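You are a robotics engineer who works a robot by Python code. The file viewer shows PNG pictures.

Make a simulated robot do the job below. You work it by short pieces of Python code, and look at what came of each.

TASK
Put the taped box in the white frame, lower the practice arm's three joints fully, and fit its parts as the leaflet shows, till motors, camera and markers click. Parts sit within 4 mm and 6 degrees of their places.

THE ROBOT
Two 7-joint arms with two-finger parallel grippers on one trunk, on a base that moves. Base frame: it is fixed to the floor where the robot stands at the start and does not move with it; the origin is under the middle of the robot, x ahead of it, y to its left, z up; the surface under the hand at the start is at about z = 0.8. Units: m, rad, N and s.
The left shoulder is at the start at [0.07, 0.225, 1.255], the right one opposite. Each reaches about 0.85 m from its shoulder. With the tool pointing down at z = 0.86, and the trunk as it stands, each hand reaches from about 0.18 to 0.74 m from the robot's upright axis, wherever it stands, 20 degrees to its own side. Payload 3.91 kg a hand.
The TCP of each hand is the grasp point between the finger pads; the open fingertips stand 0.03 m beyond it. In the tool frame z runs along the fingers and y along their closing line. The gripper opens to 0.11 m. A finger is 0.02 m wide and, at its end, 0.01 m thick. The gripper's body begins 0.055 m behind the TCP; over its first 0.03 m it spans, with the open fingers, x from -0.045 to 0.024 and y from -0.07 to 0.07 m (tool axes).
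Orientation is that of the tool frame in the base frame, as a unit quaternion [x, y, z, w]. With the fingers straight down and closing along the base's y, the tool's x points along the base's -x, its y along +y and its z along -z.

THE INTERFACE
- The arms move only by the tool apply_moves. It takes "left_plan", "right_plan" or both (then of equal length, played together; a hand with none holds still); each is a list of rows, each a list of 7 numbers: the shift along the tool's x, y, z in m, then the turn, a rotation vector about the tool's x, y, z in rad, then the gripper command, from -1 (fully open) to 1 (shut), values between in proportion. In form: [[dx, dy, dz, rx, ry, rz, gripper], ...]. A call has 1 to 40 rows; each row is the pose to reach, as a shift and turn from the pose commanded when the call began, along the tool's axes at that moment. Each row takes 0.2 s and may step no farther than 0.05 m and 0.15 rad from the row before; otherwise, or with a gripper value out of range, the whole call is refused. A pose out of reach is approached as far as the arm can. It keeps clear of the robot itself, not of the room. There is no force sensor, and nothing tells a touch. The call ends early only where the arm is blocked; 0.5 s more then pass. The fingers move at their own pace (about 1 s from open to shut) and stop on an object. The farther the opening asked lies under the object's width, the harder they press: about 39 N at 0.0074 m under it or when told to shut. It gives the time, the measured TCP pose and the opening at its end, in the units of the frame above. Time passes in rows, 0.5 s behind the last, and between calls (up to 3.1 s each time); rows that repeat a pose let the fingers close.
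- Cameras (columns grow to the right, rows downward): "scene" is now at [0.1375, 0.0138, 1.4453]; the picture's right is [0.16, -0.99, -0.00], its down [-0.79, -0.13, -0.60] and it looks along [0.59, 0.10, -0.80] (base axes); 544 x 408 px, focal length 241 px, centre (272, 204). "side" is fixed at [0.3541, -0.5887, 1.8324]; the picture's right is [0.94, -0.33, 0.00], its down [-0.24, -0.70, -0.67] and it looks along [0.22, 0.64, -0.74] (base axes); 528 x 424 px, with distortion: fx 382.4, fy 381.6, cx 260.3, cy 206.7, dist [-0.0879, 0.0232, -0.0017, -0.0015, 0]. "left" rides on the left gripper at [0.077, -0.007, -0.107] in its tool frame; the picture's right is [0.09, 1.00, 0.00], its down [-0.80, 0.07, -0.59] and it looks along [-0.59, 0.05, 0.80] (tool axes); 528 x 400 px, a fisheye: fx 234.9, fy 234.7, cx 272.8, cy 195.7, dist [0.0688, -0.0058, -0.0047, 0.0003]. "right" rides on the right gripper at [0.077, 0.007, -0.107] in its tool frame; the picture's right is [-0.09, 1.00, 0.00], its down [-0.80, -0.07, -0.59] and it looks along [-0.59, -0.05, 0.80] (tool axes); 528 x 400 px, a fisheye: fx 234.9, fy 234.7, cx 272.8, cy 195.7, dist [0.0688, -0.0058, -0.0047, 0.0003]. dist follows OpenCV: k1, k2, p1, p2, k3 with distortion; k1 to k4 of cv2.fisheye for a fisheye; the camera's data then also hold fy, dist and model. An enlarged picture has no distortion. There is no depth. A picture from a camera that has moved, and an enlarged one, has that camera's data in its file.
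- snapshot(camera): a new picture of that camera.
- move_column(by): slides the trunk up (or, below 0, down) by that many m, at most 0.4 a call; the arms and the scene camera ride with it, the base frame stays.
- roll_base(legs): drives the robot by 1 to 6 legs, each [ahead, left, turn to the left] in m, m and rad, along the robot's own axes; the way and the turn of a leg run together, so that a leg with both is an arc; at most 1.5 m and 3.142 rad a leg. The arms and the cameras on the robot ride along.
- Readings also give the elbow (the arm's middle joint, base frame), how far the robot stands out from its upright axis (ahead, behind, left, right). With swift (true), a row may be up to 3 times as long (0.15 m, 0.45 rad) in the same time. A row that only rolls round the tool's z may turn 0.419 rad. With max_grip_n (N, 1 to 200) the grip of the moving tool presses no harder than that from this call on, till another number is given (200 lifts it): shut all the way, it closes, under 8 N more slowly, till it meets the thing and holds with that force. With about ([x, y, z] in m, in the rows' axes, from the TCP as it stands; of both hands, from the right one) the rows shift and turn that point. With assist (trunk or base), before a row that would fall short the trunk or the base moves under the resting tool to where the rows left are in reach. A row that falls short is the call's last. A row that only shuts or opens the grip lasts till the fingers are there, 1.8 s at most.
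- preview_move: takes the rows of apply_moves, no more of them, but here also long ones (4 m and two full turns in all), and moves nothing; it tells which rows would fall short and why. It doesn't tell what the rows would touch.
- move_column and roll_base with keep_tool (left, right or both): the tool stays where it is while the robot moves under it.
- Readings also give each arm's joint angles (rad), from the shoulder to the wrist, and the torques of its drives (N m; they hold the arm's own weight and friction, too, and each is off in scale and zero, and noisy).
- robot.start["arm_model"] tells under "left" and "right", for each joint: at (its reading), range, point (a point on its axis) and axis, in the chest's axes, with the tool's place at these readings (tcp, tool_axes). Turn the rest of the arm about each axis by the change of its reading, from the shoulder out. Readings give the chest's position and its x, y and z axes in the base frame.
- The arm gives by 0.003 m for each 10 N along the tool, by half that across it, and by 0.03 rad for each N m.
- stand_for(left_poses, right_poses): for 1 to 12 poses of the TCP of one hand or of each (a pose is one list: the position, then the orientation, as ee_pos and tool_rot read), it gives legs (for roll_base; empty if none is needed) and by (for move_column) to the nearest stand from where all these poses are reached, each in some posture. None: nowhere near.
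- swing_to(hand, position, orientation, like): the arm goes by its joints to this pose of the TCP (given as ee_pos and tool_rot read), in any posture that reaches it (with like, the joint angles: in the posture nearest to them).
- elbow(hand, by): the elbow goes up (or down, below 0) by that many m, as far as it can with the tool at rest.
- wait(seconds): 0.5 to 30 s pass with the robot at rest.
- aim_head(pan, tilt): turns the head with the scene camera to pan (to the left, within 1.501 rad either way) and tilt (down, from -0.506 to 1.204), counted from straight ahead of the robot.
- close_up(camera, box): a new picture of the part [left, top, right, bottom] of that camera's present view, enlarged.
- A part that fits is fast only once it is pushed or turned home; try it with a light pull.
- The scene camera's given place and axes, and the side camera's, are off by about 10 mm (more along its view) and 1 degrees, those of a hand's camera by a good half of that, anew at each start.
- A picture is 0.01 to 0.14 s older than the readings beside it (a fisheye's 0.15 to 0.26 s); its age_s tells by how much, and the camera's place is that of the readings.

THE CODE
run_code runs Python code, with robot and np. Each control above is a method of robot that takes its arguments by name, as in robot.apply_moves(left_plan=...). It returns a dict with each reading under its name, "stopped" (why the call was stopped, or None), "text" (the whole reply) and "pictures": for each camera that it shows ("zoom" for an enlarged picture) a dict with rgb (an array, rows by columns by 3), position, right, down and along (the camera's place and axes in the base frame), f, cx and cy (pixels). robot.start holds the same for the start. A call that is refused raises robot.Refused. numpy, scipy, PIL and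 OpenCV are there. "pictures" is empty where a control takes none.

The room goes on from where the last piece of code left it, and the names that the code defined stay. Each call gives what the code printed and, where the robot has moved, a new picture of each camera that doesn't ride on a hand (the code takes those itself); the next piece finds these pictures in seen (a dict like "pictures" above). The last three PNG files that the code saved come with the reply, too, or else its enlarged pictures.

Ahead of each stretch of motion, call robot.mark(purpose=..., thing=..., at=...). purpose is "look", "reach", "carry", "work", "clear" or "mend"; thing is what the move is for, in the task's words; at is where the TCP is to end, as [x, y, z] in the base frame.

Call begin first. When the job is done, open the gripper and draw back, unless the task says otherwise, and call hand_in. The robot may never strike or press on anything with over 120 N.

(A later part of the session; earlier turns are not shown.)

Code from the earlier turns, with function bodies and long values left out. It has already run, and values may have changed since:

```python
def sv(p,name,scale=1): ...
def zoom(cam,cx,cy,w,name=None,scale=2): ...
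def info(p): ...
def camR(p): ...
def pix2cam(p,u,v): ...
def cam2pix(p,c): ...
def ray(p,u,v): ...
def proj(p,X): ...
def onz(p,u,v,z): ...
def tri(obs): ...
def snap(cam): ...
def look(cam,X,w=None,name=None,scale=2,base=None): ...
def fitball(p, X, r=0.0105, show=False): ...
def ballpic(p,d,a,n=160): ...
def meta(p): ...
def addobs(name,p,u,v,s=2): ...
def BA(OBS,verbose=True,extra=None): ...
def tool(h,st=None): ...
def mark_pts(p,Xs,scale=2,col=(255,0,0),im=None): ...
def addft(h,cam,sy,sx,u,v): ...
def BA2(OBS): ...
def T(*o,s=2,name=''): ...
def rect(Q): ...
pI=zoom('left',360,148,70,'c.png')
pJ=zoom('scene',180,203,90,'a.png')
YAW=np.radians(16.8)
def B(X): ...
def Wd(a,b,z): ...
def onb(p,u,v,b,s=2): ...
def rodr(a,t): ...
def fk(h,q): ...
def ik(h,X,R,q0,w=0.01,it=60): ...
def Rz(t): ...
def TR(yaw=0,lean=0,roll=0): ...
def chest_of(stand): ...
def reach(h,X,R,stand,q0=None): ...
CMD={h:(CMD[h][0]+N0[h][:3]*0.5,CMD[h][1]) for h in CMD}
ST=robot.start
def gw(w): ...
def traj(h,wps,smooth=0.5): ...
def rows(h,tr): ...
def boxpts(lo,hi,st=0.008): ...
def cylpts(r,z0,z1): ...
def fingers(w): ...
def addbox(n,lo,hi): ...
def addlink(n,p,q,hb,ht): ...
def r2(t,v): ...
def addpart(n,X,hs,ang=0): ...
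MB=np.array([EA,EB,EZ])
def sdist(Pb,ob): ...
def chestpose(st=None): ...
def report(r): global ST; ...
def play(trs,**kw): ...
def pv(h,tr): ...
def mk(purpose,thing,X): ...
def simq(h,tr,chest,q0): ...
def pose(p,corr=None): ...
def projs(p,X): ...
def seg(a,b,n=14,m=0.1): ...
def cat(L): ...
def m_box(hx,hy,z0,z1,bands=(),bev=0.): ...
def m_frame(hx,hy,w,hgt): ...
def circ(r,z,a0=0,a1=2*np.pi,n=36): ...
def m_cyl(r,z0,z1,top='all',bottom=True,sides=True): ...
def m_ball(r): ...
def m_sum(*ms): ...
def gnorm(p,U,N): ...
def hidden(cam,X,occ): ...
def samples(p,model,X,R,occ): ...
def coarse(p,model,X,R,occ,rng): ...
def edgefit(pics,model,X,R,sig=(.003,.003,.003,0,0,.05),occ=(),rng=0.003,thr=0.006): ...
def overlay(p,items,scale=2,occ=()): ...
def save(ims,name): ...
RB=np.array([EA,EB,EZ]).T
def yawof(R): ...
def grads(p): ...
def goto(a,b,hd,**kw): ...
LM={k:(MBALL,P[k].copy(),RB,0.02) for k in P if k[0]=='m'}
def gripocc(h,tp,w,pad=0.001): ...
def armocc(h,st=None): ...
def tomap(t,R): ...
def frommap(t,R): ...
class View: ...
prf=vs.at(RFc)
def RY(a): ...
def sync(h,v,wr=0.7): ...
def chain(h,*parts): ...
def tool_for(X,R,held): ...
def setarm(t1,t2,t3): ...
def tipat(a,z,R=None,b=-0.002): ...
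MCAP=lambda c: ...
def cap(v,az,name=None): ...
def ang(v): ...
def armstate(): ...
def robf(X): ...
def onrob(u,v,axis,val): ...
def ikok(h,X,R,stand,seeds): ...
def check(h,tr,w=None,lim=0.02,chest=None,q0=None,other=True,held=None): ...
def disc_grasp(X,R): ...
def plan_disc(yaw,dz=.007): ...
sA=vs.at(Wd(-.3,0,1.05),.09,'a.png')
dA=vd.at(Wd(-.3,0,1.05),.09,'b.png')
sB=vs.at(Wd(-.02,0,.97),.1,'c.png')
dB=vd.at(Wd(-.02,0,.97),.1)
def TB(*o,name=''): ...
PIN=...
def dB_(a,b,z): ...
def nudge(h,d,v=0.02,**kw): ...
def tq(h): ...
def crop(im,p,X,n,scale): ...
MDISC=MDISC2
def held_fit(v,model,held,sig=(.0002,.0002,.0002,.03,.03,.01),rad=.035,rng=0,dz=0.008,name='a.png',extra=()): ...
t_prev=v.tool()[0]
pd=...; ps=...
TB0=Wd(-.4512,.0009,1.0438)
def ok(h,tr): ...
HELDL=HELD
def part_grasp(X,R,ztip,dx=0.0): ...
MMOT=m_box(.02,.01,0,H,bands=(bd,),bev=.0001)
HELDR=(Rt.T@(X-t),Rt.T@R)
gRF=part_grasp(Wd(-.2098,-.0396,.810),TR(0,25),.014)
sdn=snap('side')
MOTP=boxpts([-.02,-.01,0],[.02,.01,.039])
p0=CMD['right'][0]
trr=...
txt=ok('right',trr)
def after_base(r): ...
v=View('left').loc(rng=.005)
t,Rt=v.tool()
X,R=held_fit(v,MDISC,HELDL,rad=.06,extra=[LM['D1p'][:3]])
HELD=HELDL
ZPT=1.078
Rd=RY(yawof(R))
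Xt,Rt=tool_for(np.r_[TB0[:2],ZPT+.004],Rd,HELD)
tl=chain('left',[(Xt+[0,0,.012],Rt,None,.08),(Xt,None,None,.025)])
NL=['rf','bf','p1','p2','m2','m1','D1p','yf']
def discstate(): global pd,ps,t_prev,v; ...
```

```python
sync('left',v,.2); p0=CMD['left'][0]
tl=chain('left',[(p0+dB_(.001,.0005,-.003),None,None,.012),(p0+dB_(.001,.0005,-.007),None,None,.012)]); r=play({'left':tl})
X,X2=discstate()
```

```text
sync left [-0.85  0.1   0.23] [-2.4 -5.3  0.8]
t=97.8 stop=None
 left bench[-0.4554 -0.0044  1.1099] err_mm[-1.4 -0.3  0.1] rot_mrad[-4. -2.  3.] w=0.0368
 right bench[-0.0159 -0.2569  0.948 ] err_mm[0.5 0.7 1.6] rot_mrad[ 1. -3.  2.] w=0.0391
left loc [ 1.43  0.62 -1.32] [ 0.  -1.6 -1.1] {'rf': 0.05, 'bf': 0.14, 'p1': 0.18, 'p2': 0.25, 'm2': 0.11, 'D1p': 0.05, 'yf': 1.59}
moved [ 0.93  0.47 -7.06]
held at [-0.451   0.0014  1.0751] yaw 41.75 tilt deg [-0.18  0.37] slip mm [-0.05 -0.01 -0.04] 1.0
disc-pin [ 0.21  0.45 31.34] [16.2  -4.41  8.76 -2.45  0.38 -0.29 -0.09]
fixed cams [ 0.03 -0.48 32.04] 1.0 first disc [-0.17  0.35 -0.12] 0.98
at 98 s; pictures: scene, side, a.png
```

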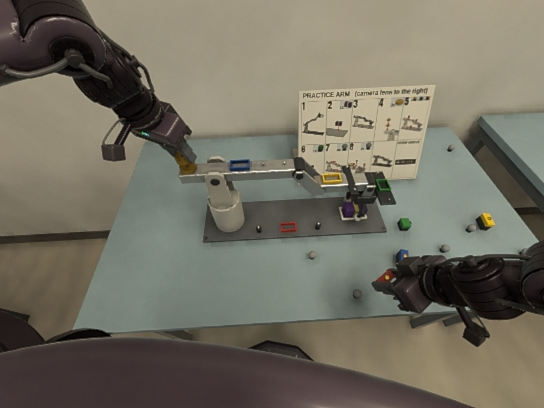

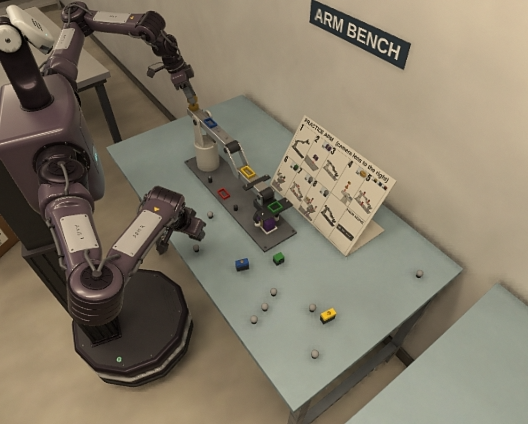

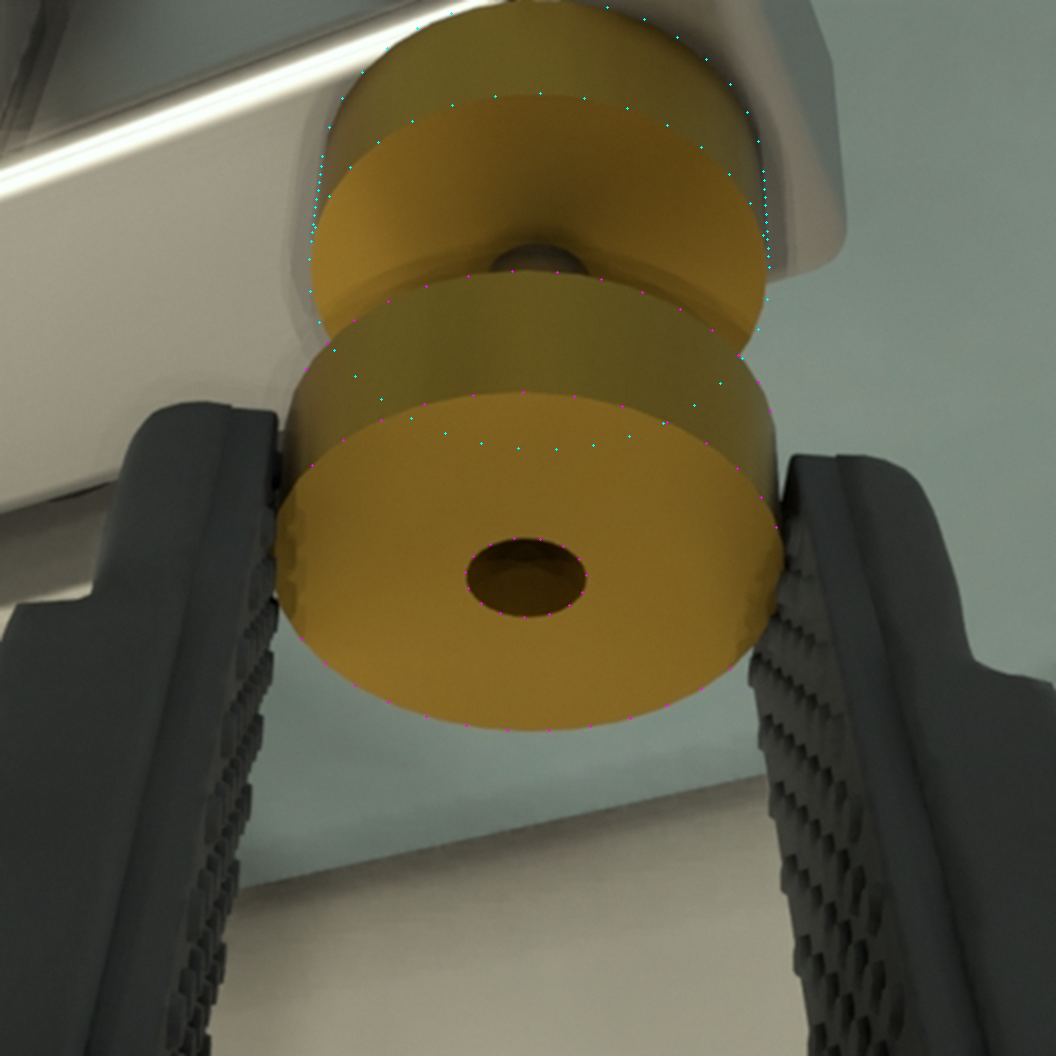

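```python
r=nudge('left',(0,0,-.0198),.04)
v=View('left').loc(names=NL,verbose=False); print('moved',(MB@(v.tool()[0]-t_prev)*1000).round(2),tq('left'))
X,R=held_fit(v,MDISC,HELD)
sync('left',v,.2); p0=CMD['left'][0]
for park,yw in ((Wd(-.55,-.14,1.03),-70),(Wd(-.54,-.15,1.04),-70),(Wd(-.52,-.16,1.03),-70)):
    tl=chain('left',gw(.052),[(p0+[0,0,.036],None,None,.08),(p0+dB_(-.04,-.07,.03),TR(-45,20),None,.15),(park,TR(yw,20),gw(.04),.15)]); check('left',tl); txt=ok('left',tl); print(txt)
    if txt.startswith('every'): break
```

```text
t=99.5 stop=None
 left bench[-0.4543 -0.0063  1.0912] err_mm[-0.3 -2.2  1.2] rot_mrad[-3.  0.  5.] w=0.0365
 right bench[-0.0161 -0.2569  0.948 ] err_mm[0.3 0.7 1.6] rot_mrad[ 1. -3.  2.] w=0.0391
moved [ -0.15  -1.21 -19.32] [15.85 -4.31  9.59 -1.76  0.75  0.17 -0.1 ]
held at [-0.451   0.0006  1.0563] yaw 41.74 tilt deg [0.05 0.88] slip mm [0.17 0.35 0.4 ] 0.96
sync left [-0.22 -1.23  0.42] [-1.4 -3.3  0.8]
left 13 rows; ik err 0.0002 q [ 1.74  1.81 -1.62  2.31 -1.37  0.21  1.12] {'fing-upper': (0.0133, 0), 'fing-cheeks': (0.0064, 0), 'fing-discs': (-0.0006, 0)}
left hand would fall short: row 9, 10, 11, 12, 13 (row 9: joint 3, 5 at its end (1 is at the shoulder); short by 0.011 m and 0.035 rad; another posture of the arm reaches the last pose; with assist the robot looks for a place from which the rows are in reach)
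left 13 rows; ik err 0.0002 q [ 1.16  1.85 -1.08  2.38 -1.22  0.28  1.2 ] {'fing-upper': (0.0133, 0), 'fing-cheeks': (0.0064, 0), 'fing-discs': (-0.0006, 0)}
left hand would fall short: row 9, 10, 11, 12, 13 (row 9: joint 3, 5 at its end (1 is at the shoulder); short by 0.011 m and 0.052 rad; another posture of the arm reaches the last pose; with assist the robot looks for a place from which the rows are in reach)
left 13 rows; ik err 0.0002 q [ 2.2   1.82 -2.02  2.42 -1.47  0.15  1.23] {'fing-upper': (0.0133, 0), 'fing-cheeks': (0.0064, 0), 'fing-discs': (-0.0006, 0)}
left hand would fall short: row 9, 10, 11, 12, 13 (row 9: joint 3, 5 at its end (1 is at the shoulder); short by 0.007 m and 0.017 rad; another posture of the arm reaches the last pose; with assist the robot looks for a place from which the rows are in reach)
at 100 s; pictures: scene, side, a.png
```

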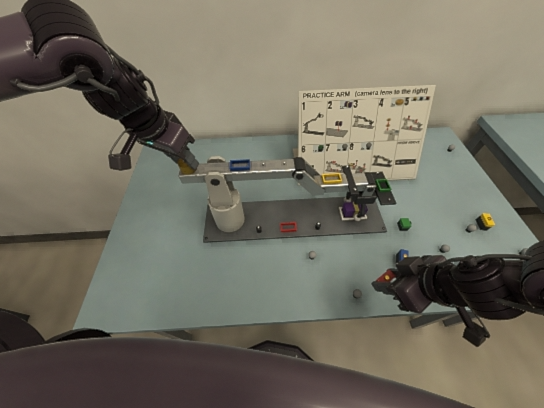

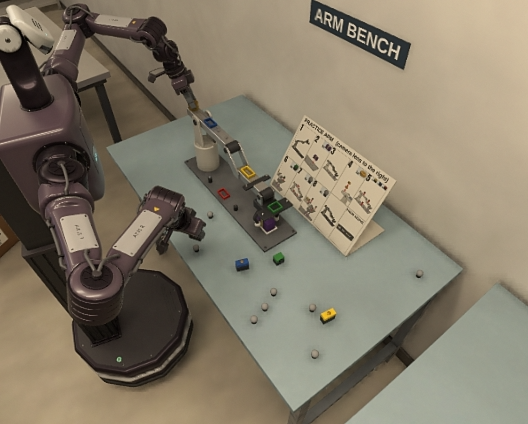

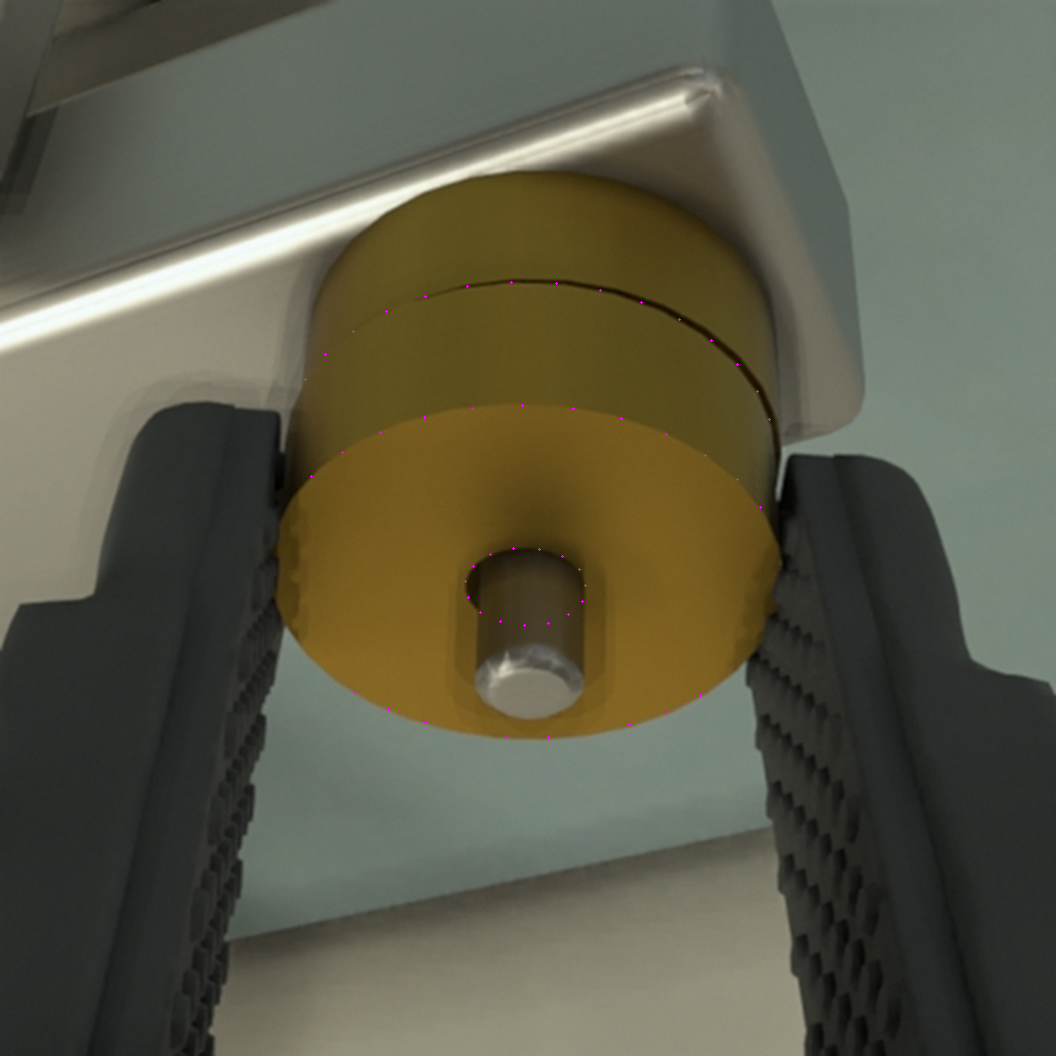

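```python
found=False
for mid,myw,park,yw,ln in [((-.01,-.09,.02),-30,(-.54,-.13,.97),-60,22),((0,-.09,.02),-28,(-.52,-.14,.97),-55,22),((0,-.09,.02),-28,(-.51,-.13,.99),-40,22),((0,-.09,.02),-28,(-.50,-.13,1.02),-28,18)]:
    tl=chain('left',gw(.052),[(p0+[0,0,.036],None,None,.08),(p0+dB_(*mid),TR(myw,18),None,.15),(Wd(*park),TR(yw,ln),gw(.04),.15)]); check('left',tl); txt=ok('left',tl); print(txt[:90])
    if txt.startswith('every'): found=True; break
if found:
    mk('clear','second disc',tl[-1][0]); r=play({'left':tl})
    vs=View('scene').loc(verbose=False); ps=vs.at(TB0,.04); pd=View('side').at(TB0,.04)
    M2=m_sum(m_cyl(.019,0,.024)); X2,_,i=edgefit([ps,pd],M2,TB0,RB,sig=(.001,.001,.001,0,0,0),rng=0); print(B(X2),i); save([overlay(ps,[(M2,X2,RB)],1),overlay(pd,[(M2,X2,RB)],1)],'a.png'); LM['D1p']=(M2,X2,RB,.03)
```

```text
left 15 rows; ik err 0.0001 q [ 2.22  1.88 -2.27  2.28 -1.28 -0.04  1.18] {'fing-upper': (0.0133, 0), 'fing-cheeks': (0.0064, 0), 'fing-discs': (-0.0006, 0)}
every row is in reach
t=103.4 stop=None
 left bench[-0.5372 -0.1292  0.9704] err_mm[2.8 0.8 0.4] rot_mrad[ 1.  6. -2.] w=0.0404
 right bench[-0.0161 -0.2568  0.9479] err_mm[0.3 0.8 1.5] rot_mrad[ 1. -3.  2.] w=0.0391
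[-0.4513  0.001   1.0435] {'inl': 0.97, 'n': 148, 'sd': array([0.21, 0.26, 0.28, 0.  , 0.  , 0.  ])}
at 103 s; pictures: scene, side, a.png
```

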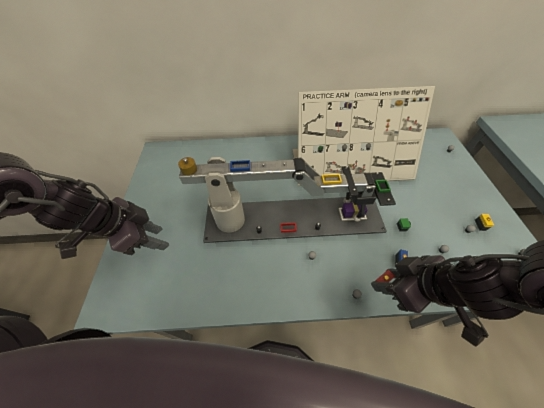

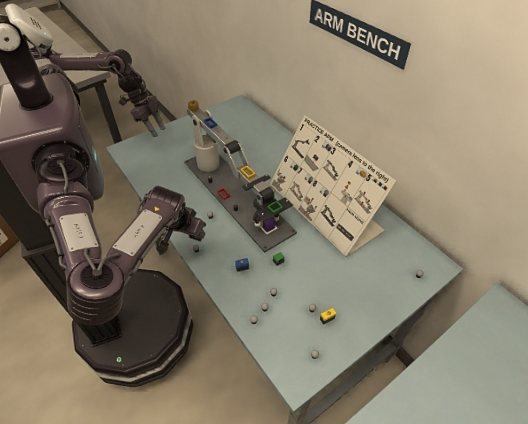

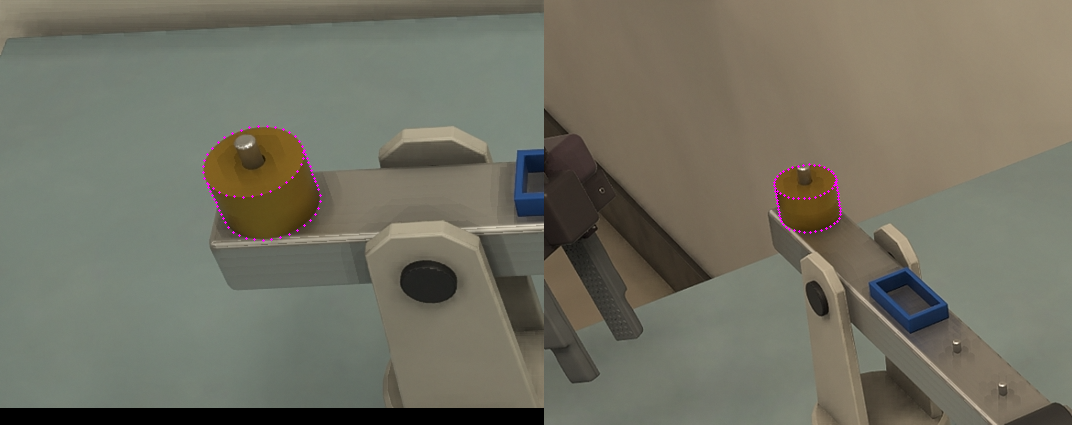

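```python
vs=View('scene').loc(); vd=View('side'); vl=View('left').loc()
for n,pics in [('bf',[sA,dA]),('yf',[sB,dB]),('gf',[sB,dB]),('rf',[pI,pJ,prf,dB])]:
    model,X0,_,rad=LM[n]; pics=pics+[vs.at(X0),vd.at(X0)]
    X,R,i=edgefit(pics,model,X0,RB,sig=(.002,.002,.002,.01,.01,.01),rng=0); print(n,B(X),B(X0),yawof(R),(RB.T@R[:,2]),i['inl']); LM[n]=(model,X,RB,rad)
MPIN=m_cyl(.0025,0,.007,bottom=True)
PB={'ua':(-.275,.0006,1.0441),'ub':(-.225,.0006,1.0441),'cn':(-.0502,-.0395,.9794),'cf':(-.0502,.0405,.9794),'hn':(.0497,-.0476,.9396),'hf':(.0497,.0484,.9396)}
tiles=[]
for n,b_ in PB.items():
    X0=Wd(*b_); pics=([sA,dA] if n[0]=='u' else [sB,dB])+[vs.at(X0),vd.at(X0)]
    X,_,i=edgefit(pics,MPIN,X0,RB,sig=(.001,.001,.001,0,0,0),rng=0); print(n,B(X),i['inl']); PIN[n]=X
    tiles.append(np.vstack([crop(overlay(q_,[(MPIN,X,RB)],5),q_,X+[0,0,.003],90,5) for q_ in (pics[0],pics[2],pics[3])]))
save(tiles,'a.png')
v=View('right').loc(); sync('right',v,.7); X,R=held_fit(v,MMOT,HELDR,dz=.018,name=None)
ZRF=LM['rf'][1][2]
Xt,Rt=tool_for(np.r_[LM['rf'][1][:2],ZRF+.005],RB,HELDR); p0=CMD['right'][0]
trr=chain('right',[(Wd(-.15,-.13,.92),TR(10,25),None,.2),(Xt+dB_(0,-.02,.018),Rt,None,.15),(Xt+[0,0,.01],None,None,.06),(Xt,None,None,.025)])
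check('right',trr,w=.04,held=HELDR[0]+MOTP@HELDR[1].T); print(ok('right',trr+[(Xt-[0,0,.022],Rt,1)]))
```

```text
scene loc [ 0.08  0.82 -0.3 ] [-0.8 -0.7 -0.1] {'m1': 0.15, 'm2': 0.06, 'm6': 0.1, 'm8': 0.17, 'rf': 0.09, 'blue': 0.47, 'yellow': 0.05, 'green': 0.23, 'bf': 0.23, 'yf': 0.05, 'gf': 0.11, 'p1': 0.08, 'p2': 0.06, 'D1p': 0.08}
left loc [-0.32  0.83  0.29] [ 0.4 -1.2  2.2] {'m1': 0.05, 'm2': 0.07}
bf [-0.3298  0.0008  1.0532] [-0.3298  0.0005  1.0532] -0.06 [-0.001  0.003  1.   ] 1.0
yf [-0.1001  0.0006  0.9884] [-0.1001  0.0005  0.9884] -0.02 [-0.0012  0.0068  1.    ] 1.0
gf [0.0497 0.0003 0.9486] [0.0497 0.0004 0.9486] -0.06 [0.0012 0.0017 1.    ] 1.0
rf [-0.2097 -0.0396  0.8189] [-0.2098 -0.0396  0.8191] -0.11 [-0.0043  0.0077  1.    ] 0.99
ua [-0.2749  0.001   1.044 ] 0.72
ub [-0.225  0.001  1.044] 0.72
cn [-0.0504 -0.0393  0.9787] 0.88
cf [-0.0503  0.0411  0.9783] 0.94
hn [ 0.0495 -0.0473  0.9388] 0.85
hf [0.0496 0.0486 0.9388] 0.9
right loc [ 0.06 -0.72  0.52] [-0.2 -0.  -1.9] {'m1': 0.05, 'm3': 0.25, 'm8': 0.09, 'rf': 0.09, 'blue': 0.25, 'green': 0.24, 'p2': 0.14}
sync right [-1.05 -0.73  1.1 ] [ 0.5 -2.2 -1. ]
held at [-0.0231 -0.2492  0.9026] yaw 31.92 tilt deg [ 0.14 -0.2 ] slip mm [ 0.04 -0.06  0.02] 0.9
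right 14 rows; ik err 0.0002 q [ 1.26  0.26 -1.67  1.55 -1.12 -0.66  2.5 ] {'held-plate': (0.0129, 13)}
every row is in reach
at 103 s; pictures: scene, side, a.png
```

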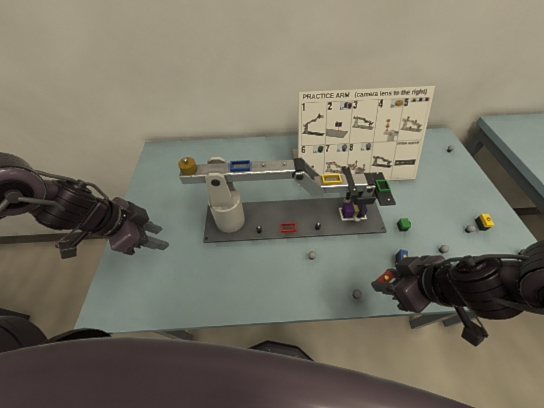

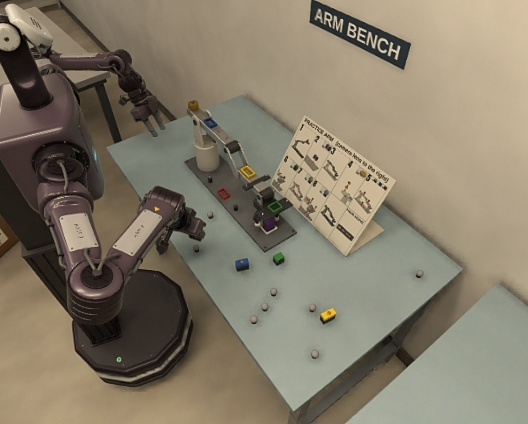

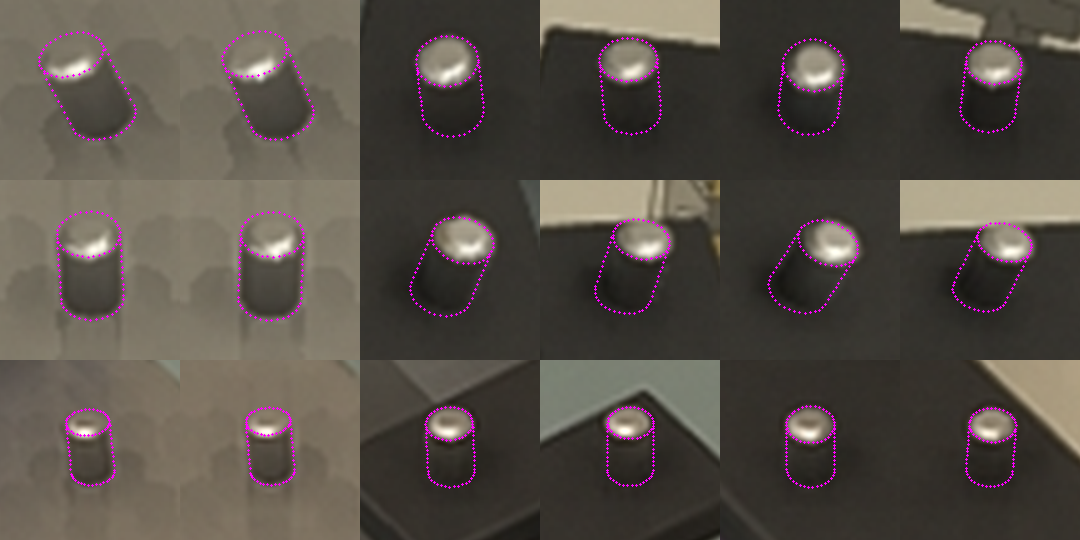

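```python
for n in PIN: LM[n]=(MPIN,PIN[n],RB,.012)
LM['blue']=(MMOT,LM['blue'][1]-[0,0,.0004],LM['blue'][2],.035)
mk('carry','red motor',Xt-[0,0,.014]); r=play({'right':trr})
def partbox(X,R,hs=(.02,.01,.0175)): return (X+R[:,2]*hs[2],np.array(hs),R)
def framestate(h,fr,model,held,hs=(.02,.01,.0175),names=None,fixed=True):
    global v,t_prev
    fm,Xf,_,_=LM[fr]
    v=View(h).loc(names=names or [n for n in LM if n!=fr]); print('moved',(MB@(v.tool()[0]-t_prev)*1000).round(2),'torques',tq(h)); t_prev=v.tool()[0]
    t,Rt=v.tool(); X0=t+Rt@held[0]; p=v.at(Xf+[0,0,.012],.036)
    walls=[(Xf+dB_(0,s*(hs[1]+.002),-.0045),np.array([hs[0]+.0035,.0015,.0045]),RB) for s in(1,-1)]+[(Xf+dB_(s*(hs[0]+.002),0,-.0045),np.array([.0015,hs[1]+.0035,.0045]),RB) for s in(1,-1)]
    X,R,i=edgefit(p,model,X0,Rt@held[1],sig=(.0003,.0003,.0003,.02,.02,.005),occ=v.occ()+walls,rng=0)
    occ=v.occ()+[partbox(X,R,hs)]
    Xg,Rg,j=edgefit(p,fm,Xf,RB,sig=(.001,.001,.0002,0,0,.005),occ=occ,rng=.0015)
    print('slip',(MB@(X-X0)*1000).round(2),'tilt',np.degrees(RB.T@R[:,2])[:2].round(2),'yaw',yawof(R),yawof(Rg),'inl',i['inl'],j['inl'],'frame seen-map',(MB@(Xg-Xf)*1000).round(2))
    print('HAND CAM part-frame',(MB@(X-Xg)*1000).round(2))
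    im=overlay(p,[(model,X,R),(fm,Xg,Rg)],2,occ=v.occ()); save(im,'a.png'); d=X-Xg
    if fixed:
        pics=[]; 
        for cam in ('scene','side'):
            w=View(cam)
            if cam=='scene': w.loc(verbose=False)
            pics.append(w.at(Xf+[0,0,.01],.03))
        g=gripocc(h,(t,Rt),ST[h+'_grip_width'])+armocc(h)[5:]
        ims=[crop(overlay(q_,[(model,X,R),(fm,Xf,RB)],3,occ=g),q_,Xf+[0,0,.01],260,3) for q_ in pics]; save(ims,'b.png')
    return X,R,d
X,R,d=framestate('right','rf',MMOT,HELDR)
```

```text
t=107.3 stop=None
 left bench[-0.5394 -0.1302  0.9719] err_mm[ 0.6 -0.2  1.9] rot_mrad[ 1.  3. -1.] w=0.0404
 right bench[-0.2098 -0.0489  0.8688] err_mm[-0.1  1.5 -0.1] rot_mrad[ 4. -1. -0.] w=0.0391
right loc [-0.25 -0.32 -1.09] [-1.8 -1.7 -2.4] {'m2': 0.17, 'm8': 0.05, 'p1': 0.1, 'p2': 0.11}
moved [ 243.49  -45.81 -242.5 ] torques [18.39 -1.33  8.91  2.01  0.34 -0.18 -0.17]
slip [-0.01 -0.24 -0.02] tilt [-0.39 -0.  ] yaw -0.16 -0.01 inl 0.77 0.75 frame seen-map [ 0.06 -0.28 -0.12]
HAND CAM part-frame [-0.77  0.59  3.42]
at 107 s; pictures: scene, side, a.png, b.png
```

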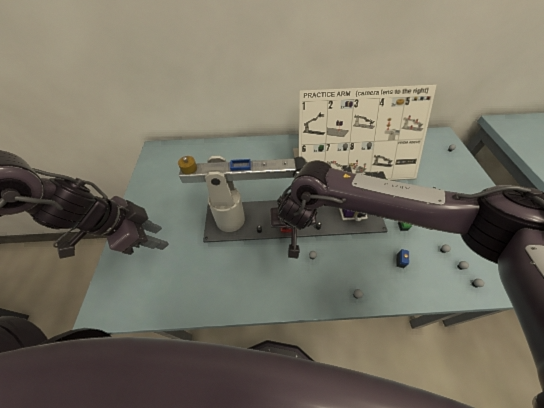

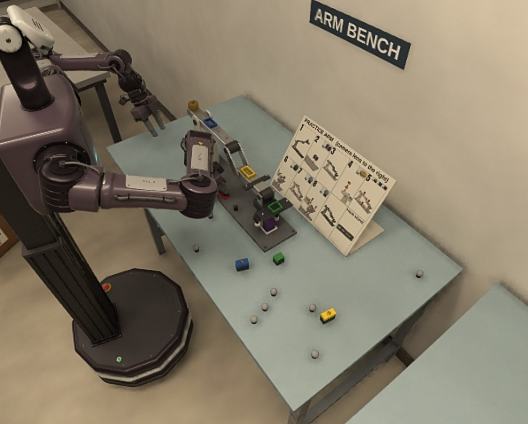

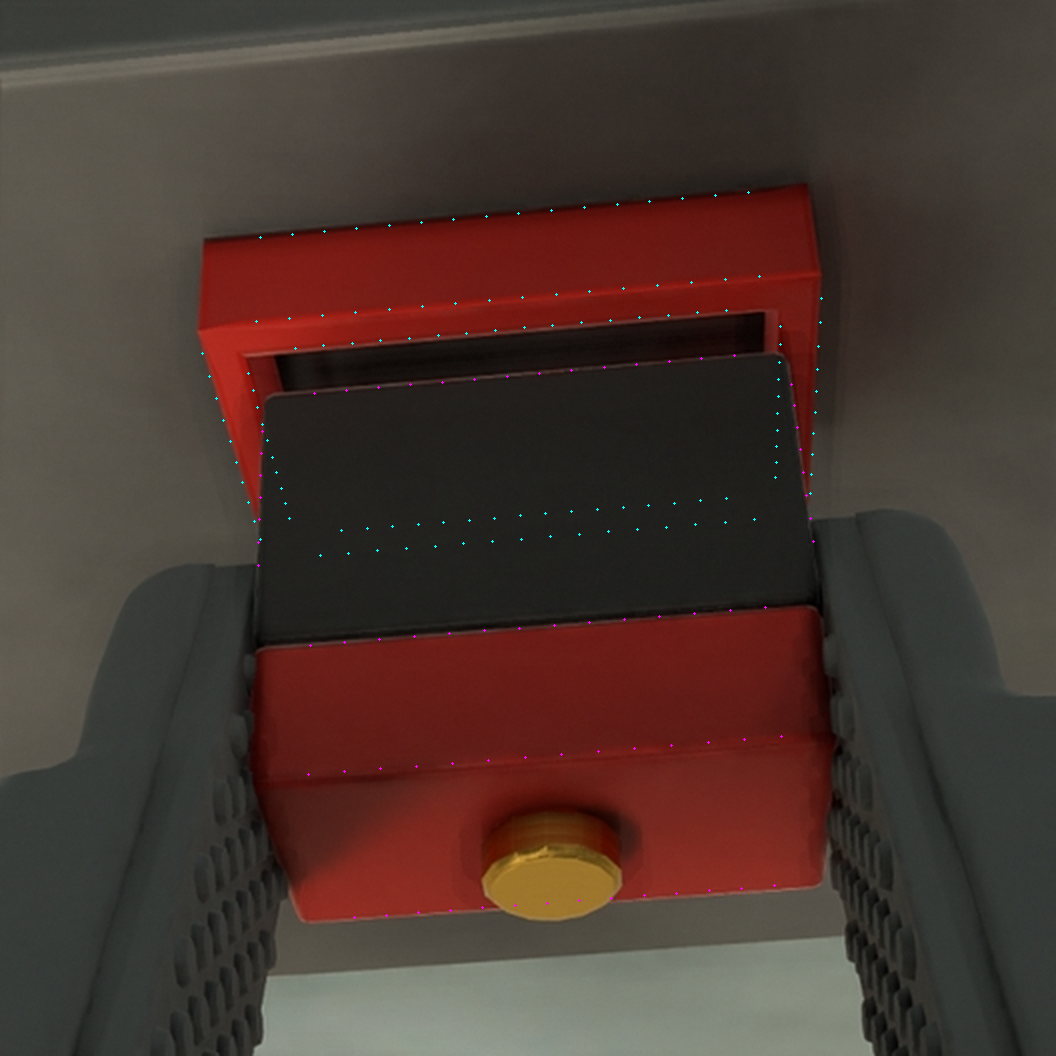

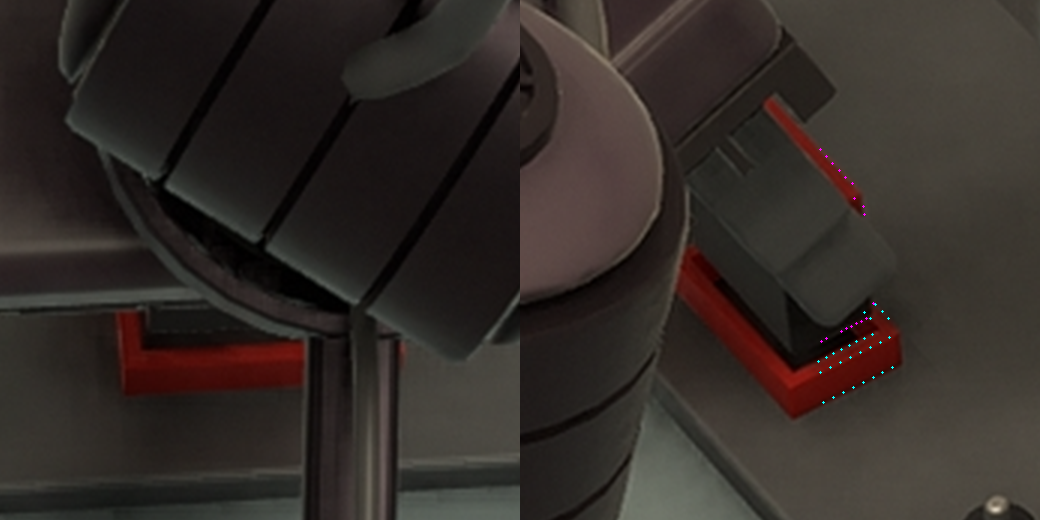

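```python
def enter(h,d,depth=.0028,gain=1.0):
    db=MB@d; p0=CMD[h][0]; lat=dB_(-db[0]*gain,-db[1]*gain,0)
    return play({h:chain(h,[(p0+lat-[0,0,max(db[2]-.0015,0.0005)],None,None,.01),(p0+lat-[0,0,db[2]+depth],None,None,.012)])})
sync('right',v,.2); r=enter('right',d); X,R,d=framestate('right','rf',MMOT,HELDR,fixed=False)
```

```text
sync right [-0.81  0.45 -1.71] [ 2.2 -1.8 -3.2]
t=108.6 stop=None
 left bench[-0.5398 -0.1305  0.972 ] err_mm[ 0.2 -0.5  2. ] rot_mrad[ 2. -0. -1.] w=0.0404
 right bench[-0.2096 -0.0503  0.8639] err_mm[0.2 0.2 2.9] rot_mrad[5. 4. 3.] w=0.0391
right loc [ 0.69 -0.14  0.77] [-1.  -4.3 -4.7] {'m2': 0.08, 'm8': 0.07, 'p1': 0.31, 'p2': 0.35}
moved [ 2.03 -0.53 -3.45] torques [16.43 -0.14  8.2   1.74  0.04 -0.26 -0.18]
slip [-0.01 -0.2  -0.01] tilt [-0.12 -0.26] yaw -0.23 -0.05 inl 0.92 0.96 frame seen-map [ 0.25  0.26 -0.02]
HAND CAM part-frame [ 1.01 -0.39 -0.12]
at 109 s; pictures: scene, side, a.png
```

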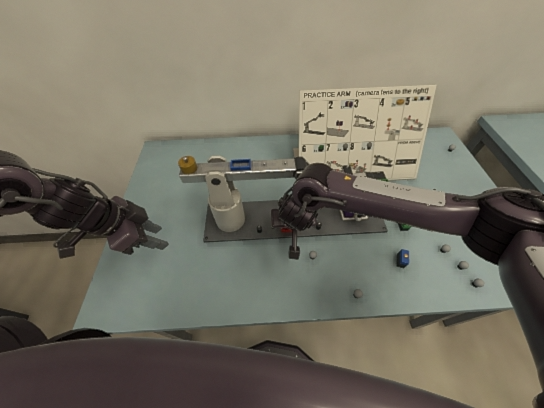

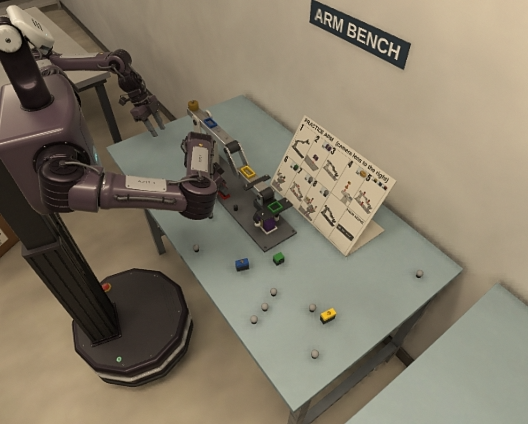

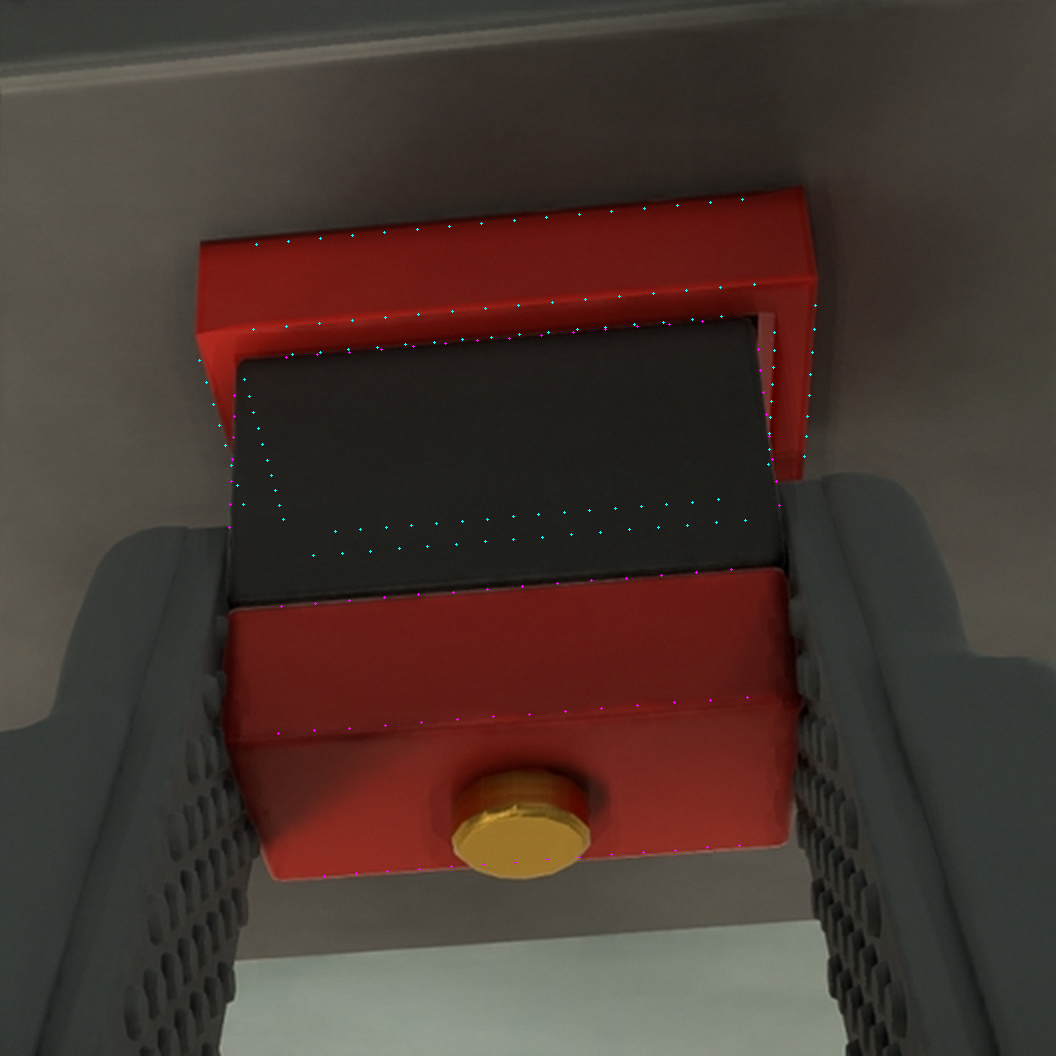

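```python
p0=CMD['right'][0]
r=play({'right':chain('right',[(p0+dB_(-.0004,.0001,.0013),None,None,.008),(p0+dB_(-.0013,.0003,.0005),None,None,.003)])})
X,R,d=framestate('right','rf',MMOT,HELDR,fixed=False)
```

```text
t=110.0 stop=None
 left bench[-0.5394 -0.1301  0.9719] err_mm[ 0.6 -0.1  1.9] rot_mrad[ 1.  3. -1.] w=0.0404
 right bench[-0.209  -0.0492  0.863 ] err_mm[2.1 1.  1.5] rot_mrad[ 2. -0. -2.] w=0.0391
right loc [ 0.71 -0.45  0.21] [-1.1 -3.3 -1.4] {'m2': 0.07, 'm8': 0.04, 'p1': 0.23, 'p2': 0.31}
moved [-0.59  0.24 -0.47] torques [17.56 -0.54  8.59  1.64  0.17 -0.19 -0.14]
slip [-0.   -0.14  0.04] tilt [-0.24 -0.19] yaw -0.2 -0.09 inl 0.89 0.91 frame seen-map [ 0.15  0.   -0.05]
HAND CAM part-frame [ 0.66  0.09 -0.53]
at 110 s; pictures: scene, side, a.png
```

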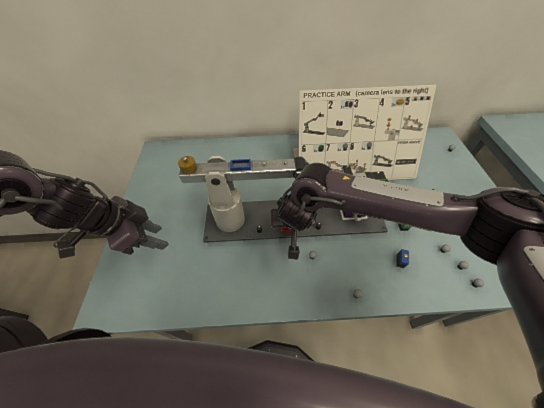

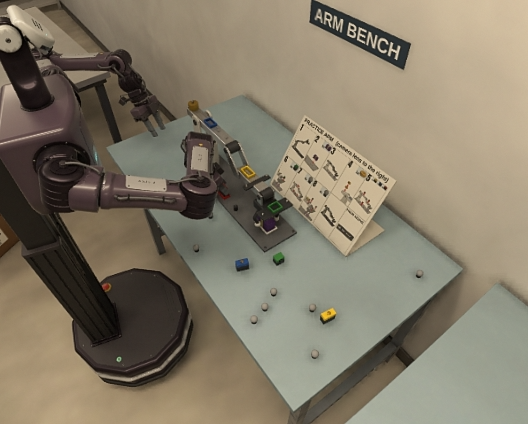

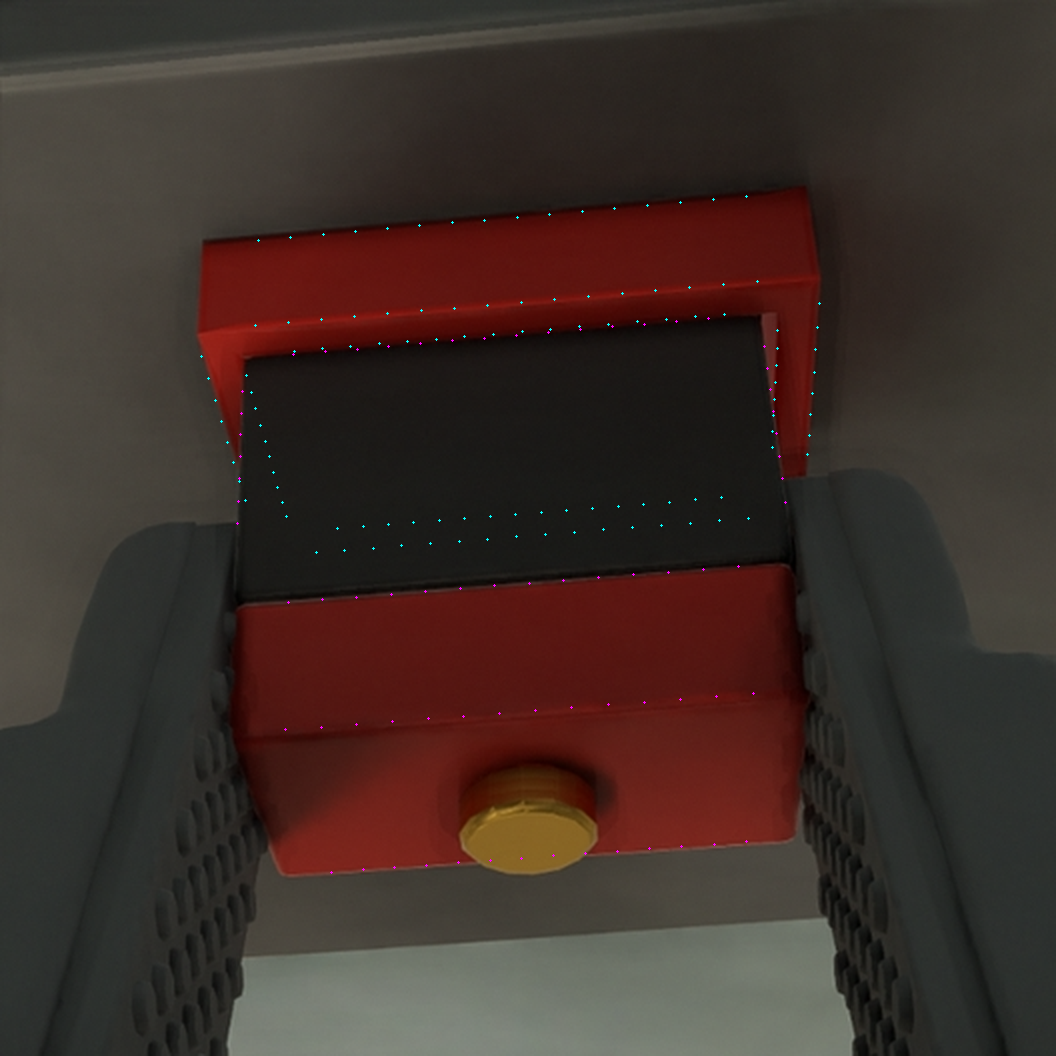

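```python
p0=CMD['right'][0]
r=play({'right':chain('right',[(p0+dB_(-.0005,0,-.002),None,None,.01),(p0+dB_(-.0005,0,-.0075),None,None,.015)])})
X,R,d=framestate('right','rf',MMOT,HELDR,fixed=False); print('deflection',MB@(v.tool()[0]-CMD['right'][0])*1000)
```

```text
t=111.4 stop=None
 left bench[-0.5394 -0.13    0.9719] err_mm[0.6 0.  1.9] rot_mrad[ 1.  3. -1.] w=0.0404
 right bench[-0.2113 -0.0501  0.8561] err_mm[0.3 0.1 2.1] rot_mrad[ 6. -4.  2.] w=0.0391
right loc [ 1.28 -0.09  1.14] [-1.8 -1.1 -1.9] {'m2': 0.06, 'm8': 0.05, 'p1': 0.18, 'p2': 0.31}
moved [-0.89  0.06 -6.51] torques [15.52 -1.57  7.61  2.79  0.05  0.22 -0.07]
slip [-0.01  0.04  0.15] tilt [-0.23 -0.79] yaw -0.07 -0.03 inl 0.87 0.97 frame seen-map [ 0.03  0.12 -0.03]
HAND CAM part-frame [-0.13  0.37 -6.9 ]
deflection [1.5789 0.0602 2.7912]
at 111 s; pictures: scene, side, a.png
```

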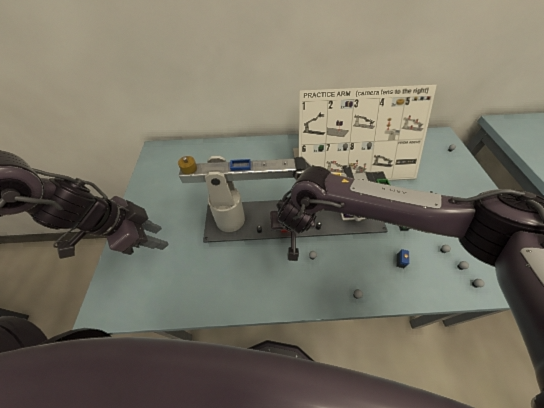

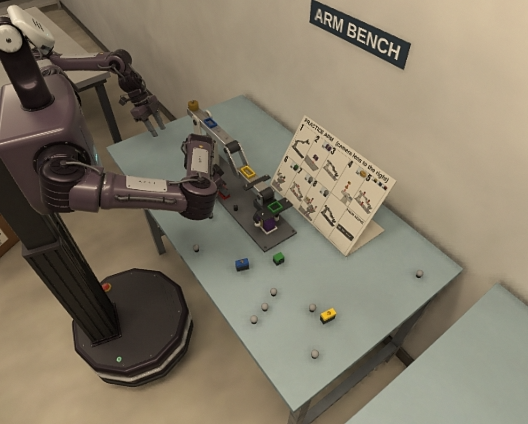

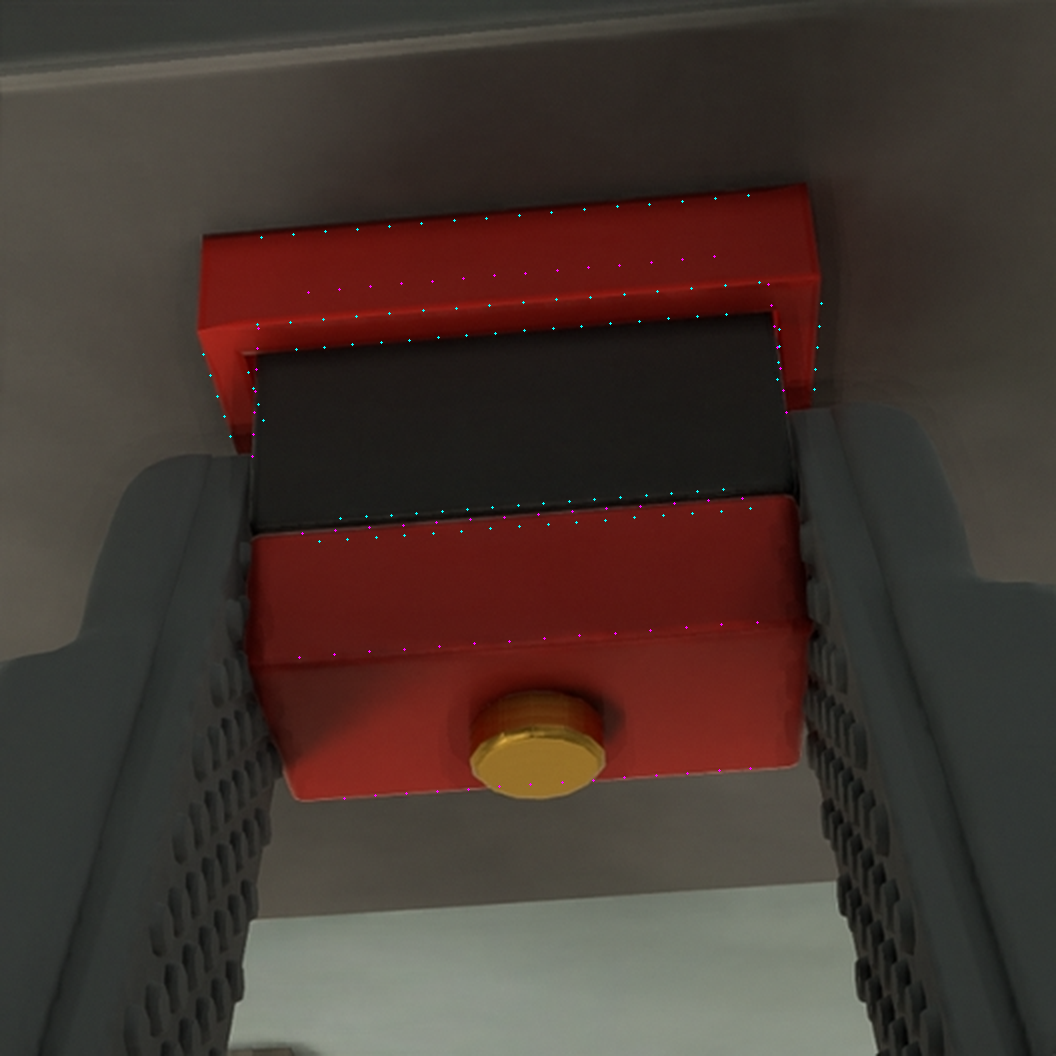

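```python
mk('work','red motor',CMD['right'][0]-[0,0,.002])
r=nudge('right',(0,0.0005,-.008),.012)
X,R,d=framestate('right','rf',MMOT,HELDR,fixed=False); print('deflection',MB@(v.tool()[0]-CMD['right'][0])*1000); print(r['text'][:200])
```

```text
t=112.8 stop=None
 left bench[-0.5401 -0.1304  0.9712] err_mm[-0.1 -0.4  1.2] rot_mrad[ 1.  3. -3.] w=0.0404
 right bench[-0.2104 -0.0492  0.8553] err_mm[1.2 0.4 9.3] rot_mrad[ 6. -1.  0.] w=0.0391
right loc [ 1.04 -0.12 -0.28] [-2.8 -1.6 -1.9] {'m2': 0.05, 'm8': 0.05, 'p1': 0.25, 'p2': 0.3}
moved [ 0.17  0.56 -2.58] torques [10.4  -1.48  3.72  1.13  0.19  1.06 -0.1 ]
slip [0.03 0.05 0.16] tilt [-0.15 -0.73] yaw -0.09 -0.01 inl 0.84 0.98 frame seen-map [ 0.04 -0.11 -0.06]
HAND CAM part-frame [ 0.03  1.08 -9.47]
deflection [1.7468 0.1197 8.208 ]
clock: 112.8
left_ee_pos: [0.3587, 0.6796, 0.9712]
left_tool_rot: [0.363, 0.912, -0.069, 0.177]
left_grip_width: 0.0404
left_joint angles: [2.004, 1.845, -2.084, 2.309, -1.216, -0.021, 1.208]
left_joi
at 113 s; pictures: scene, side, a.png
```

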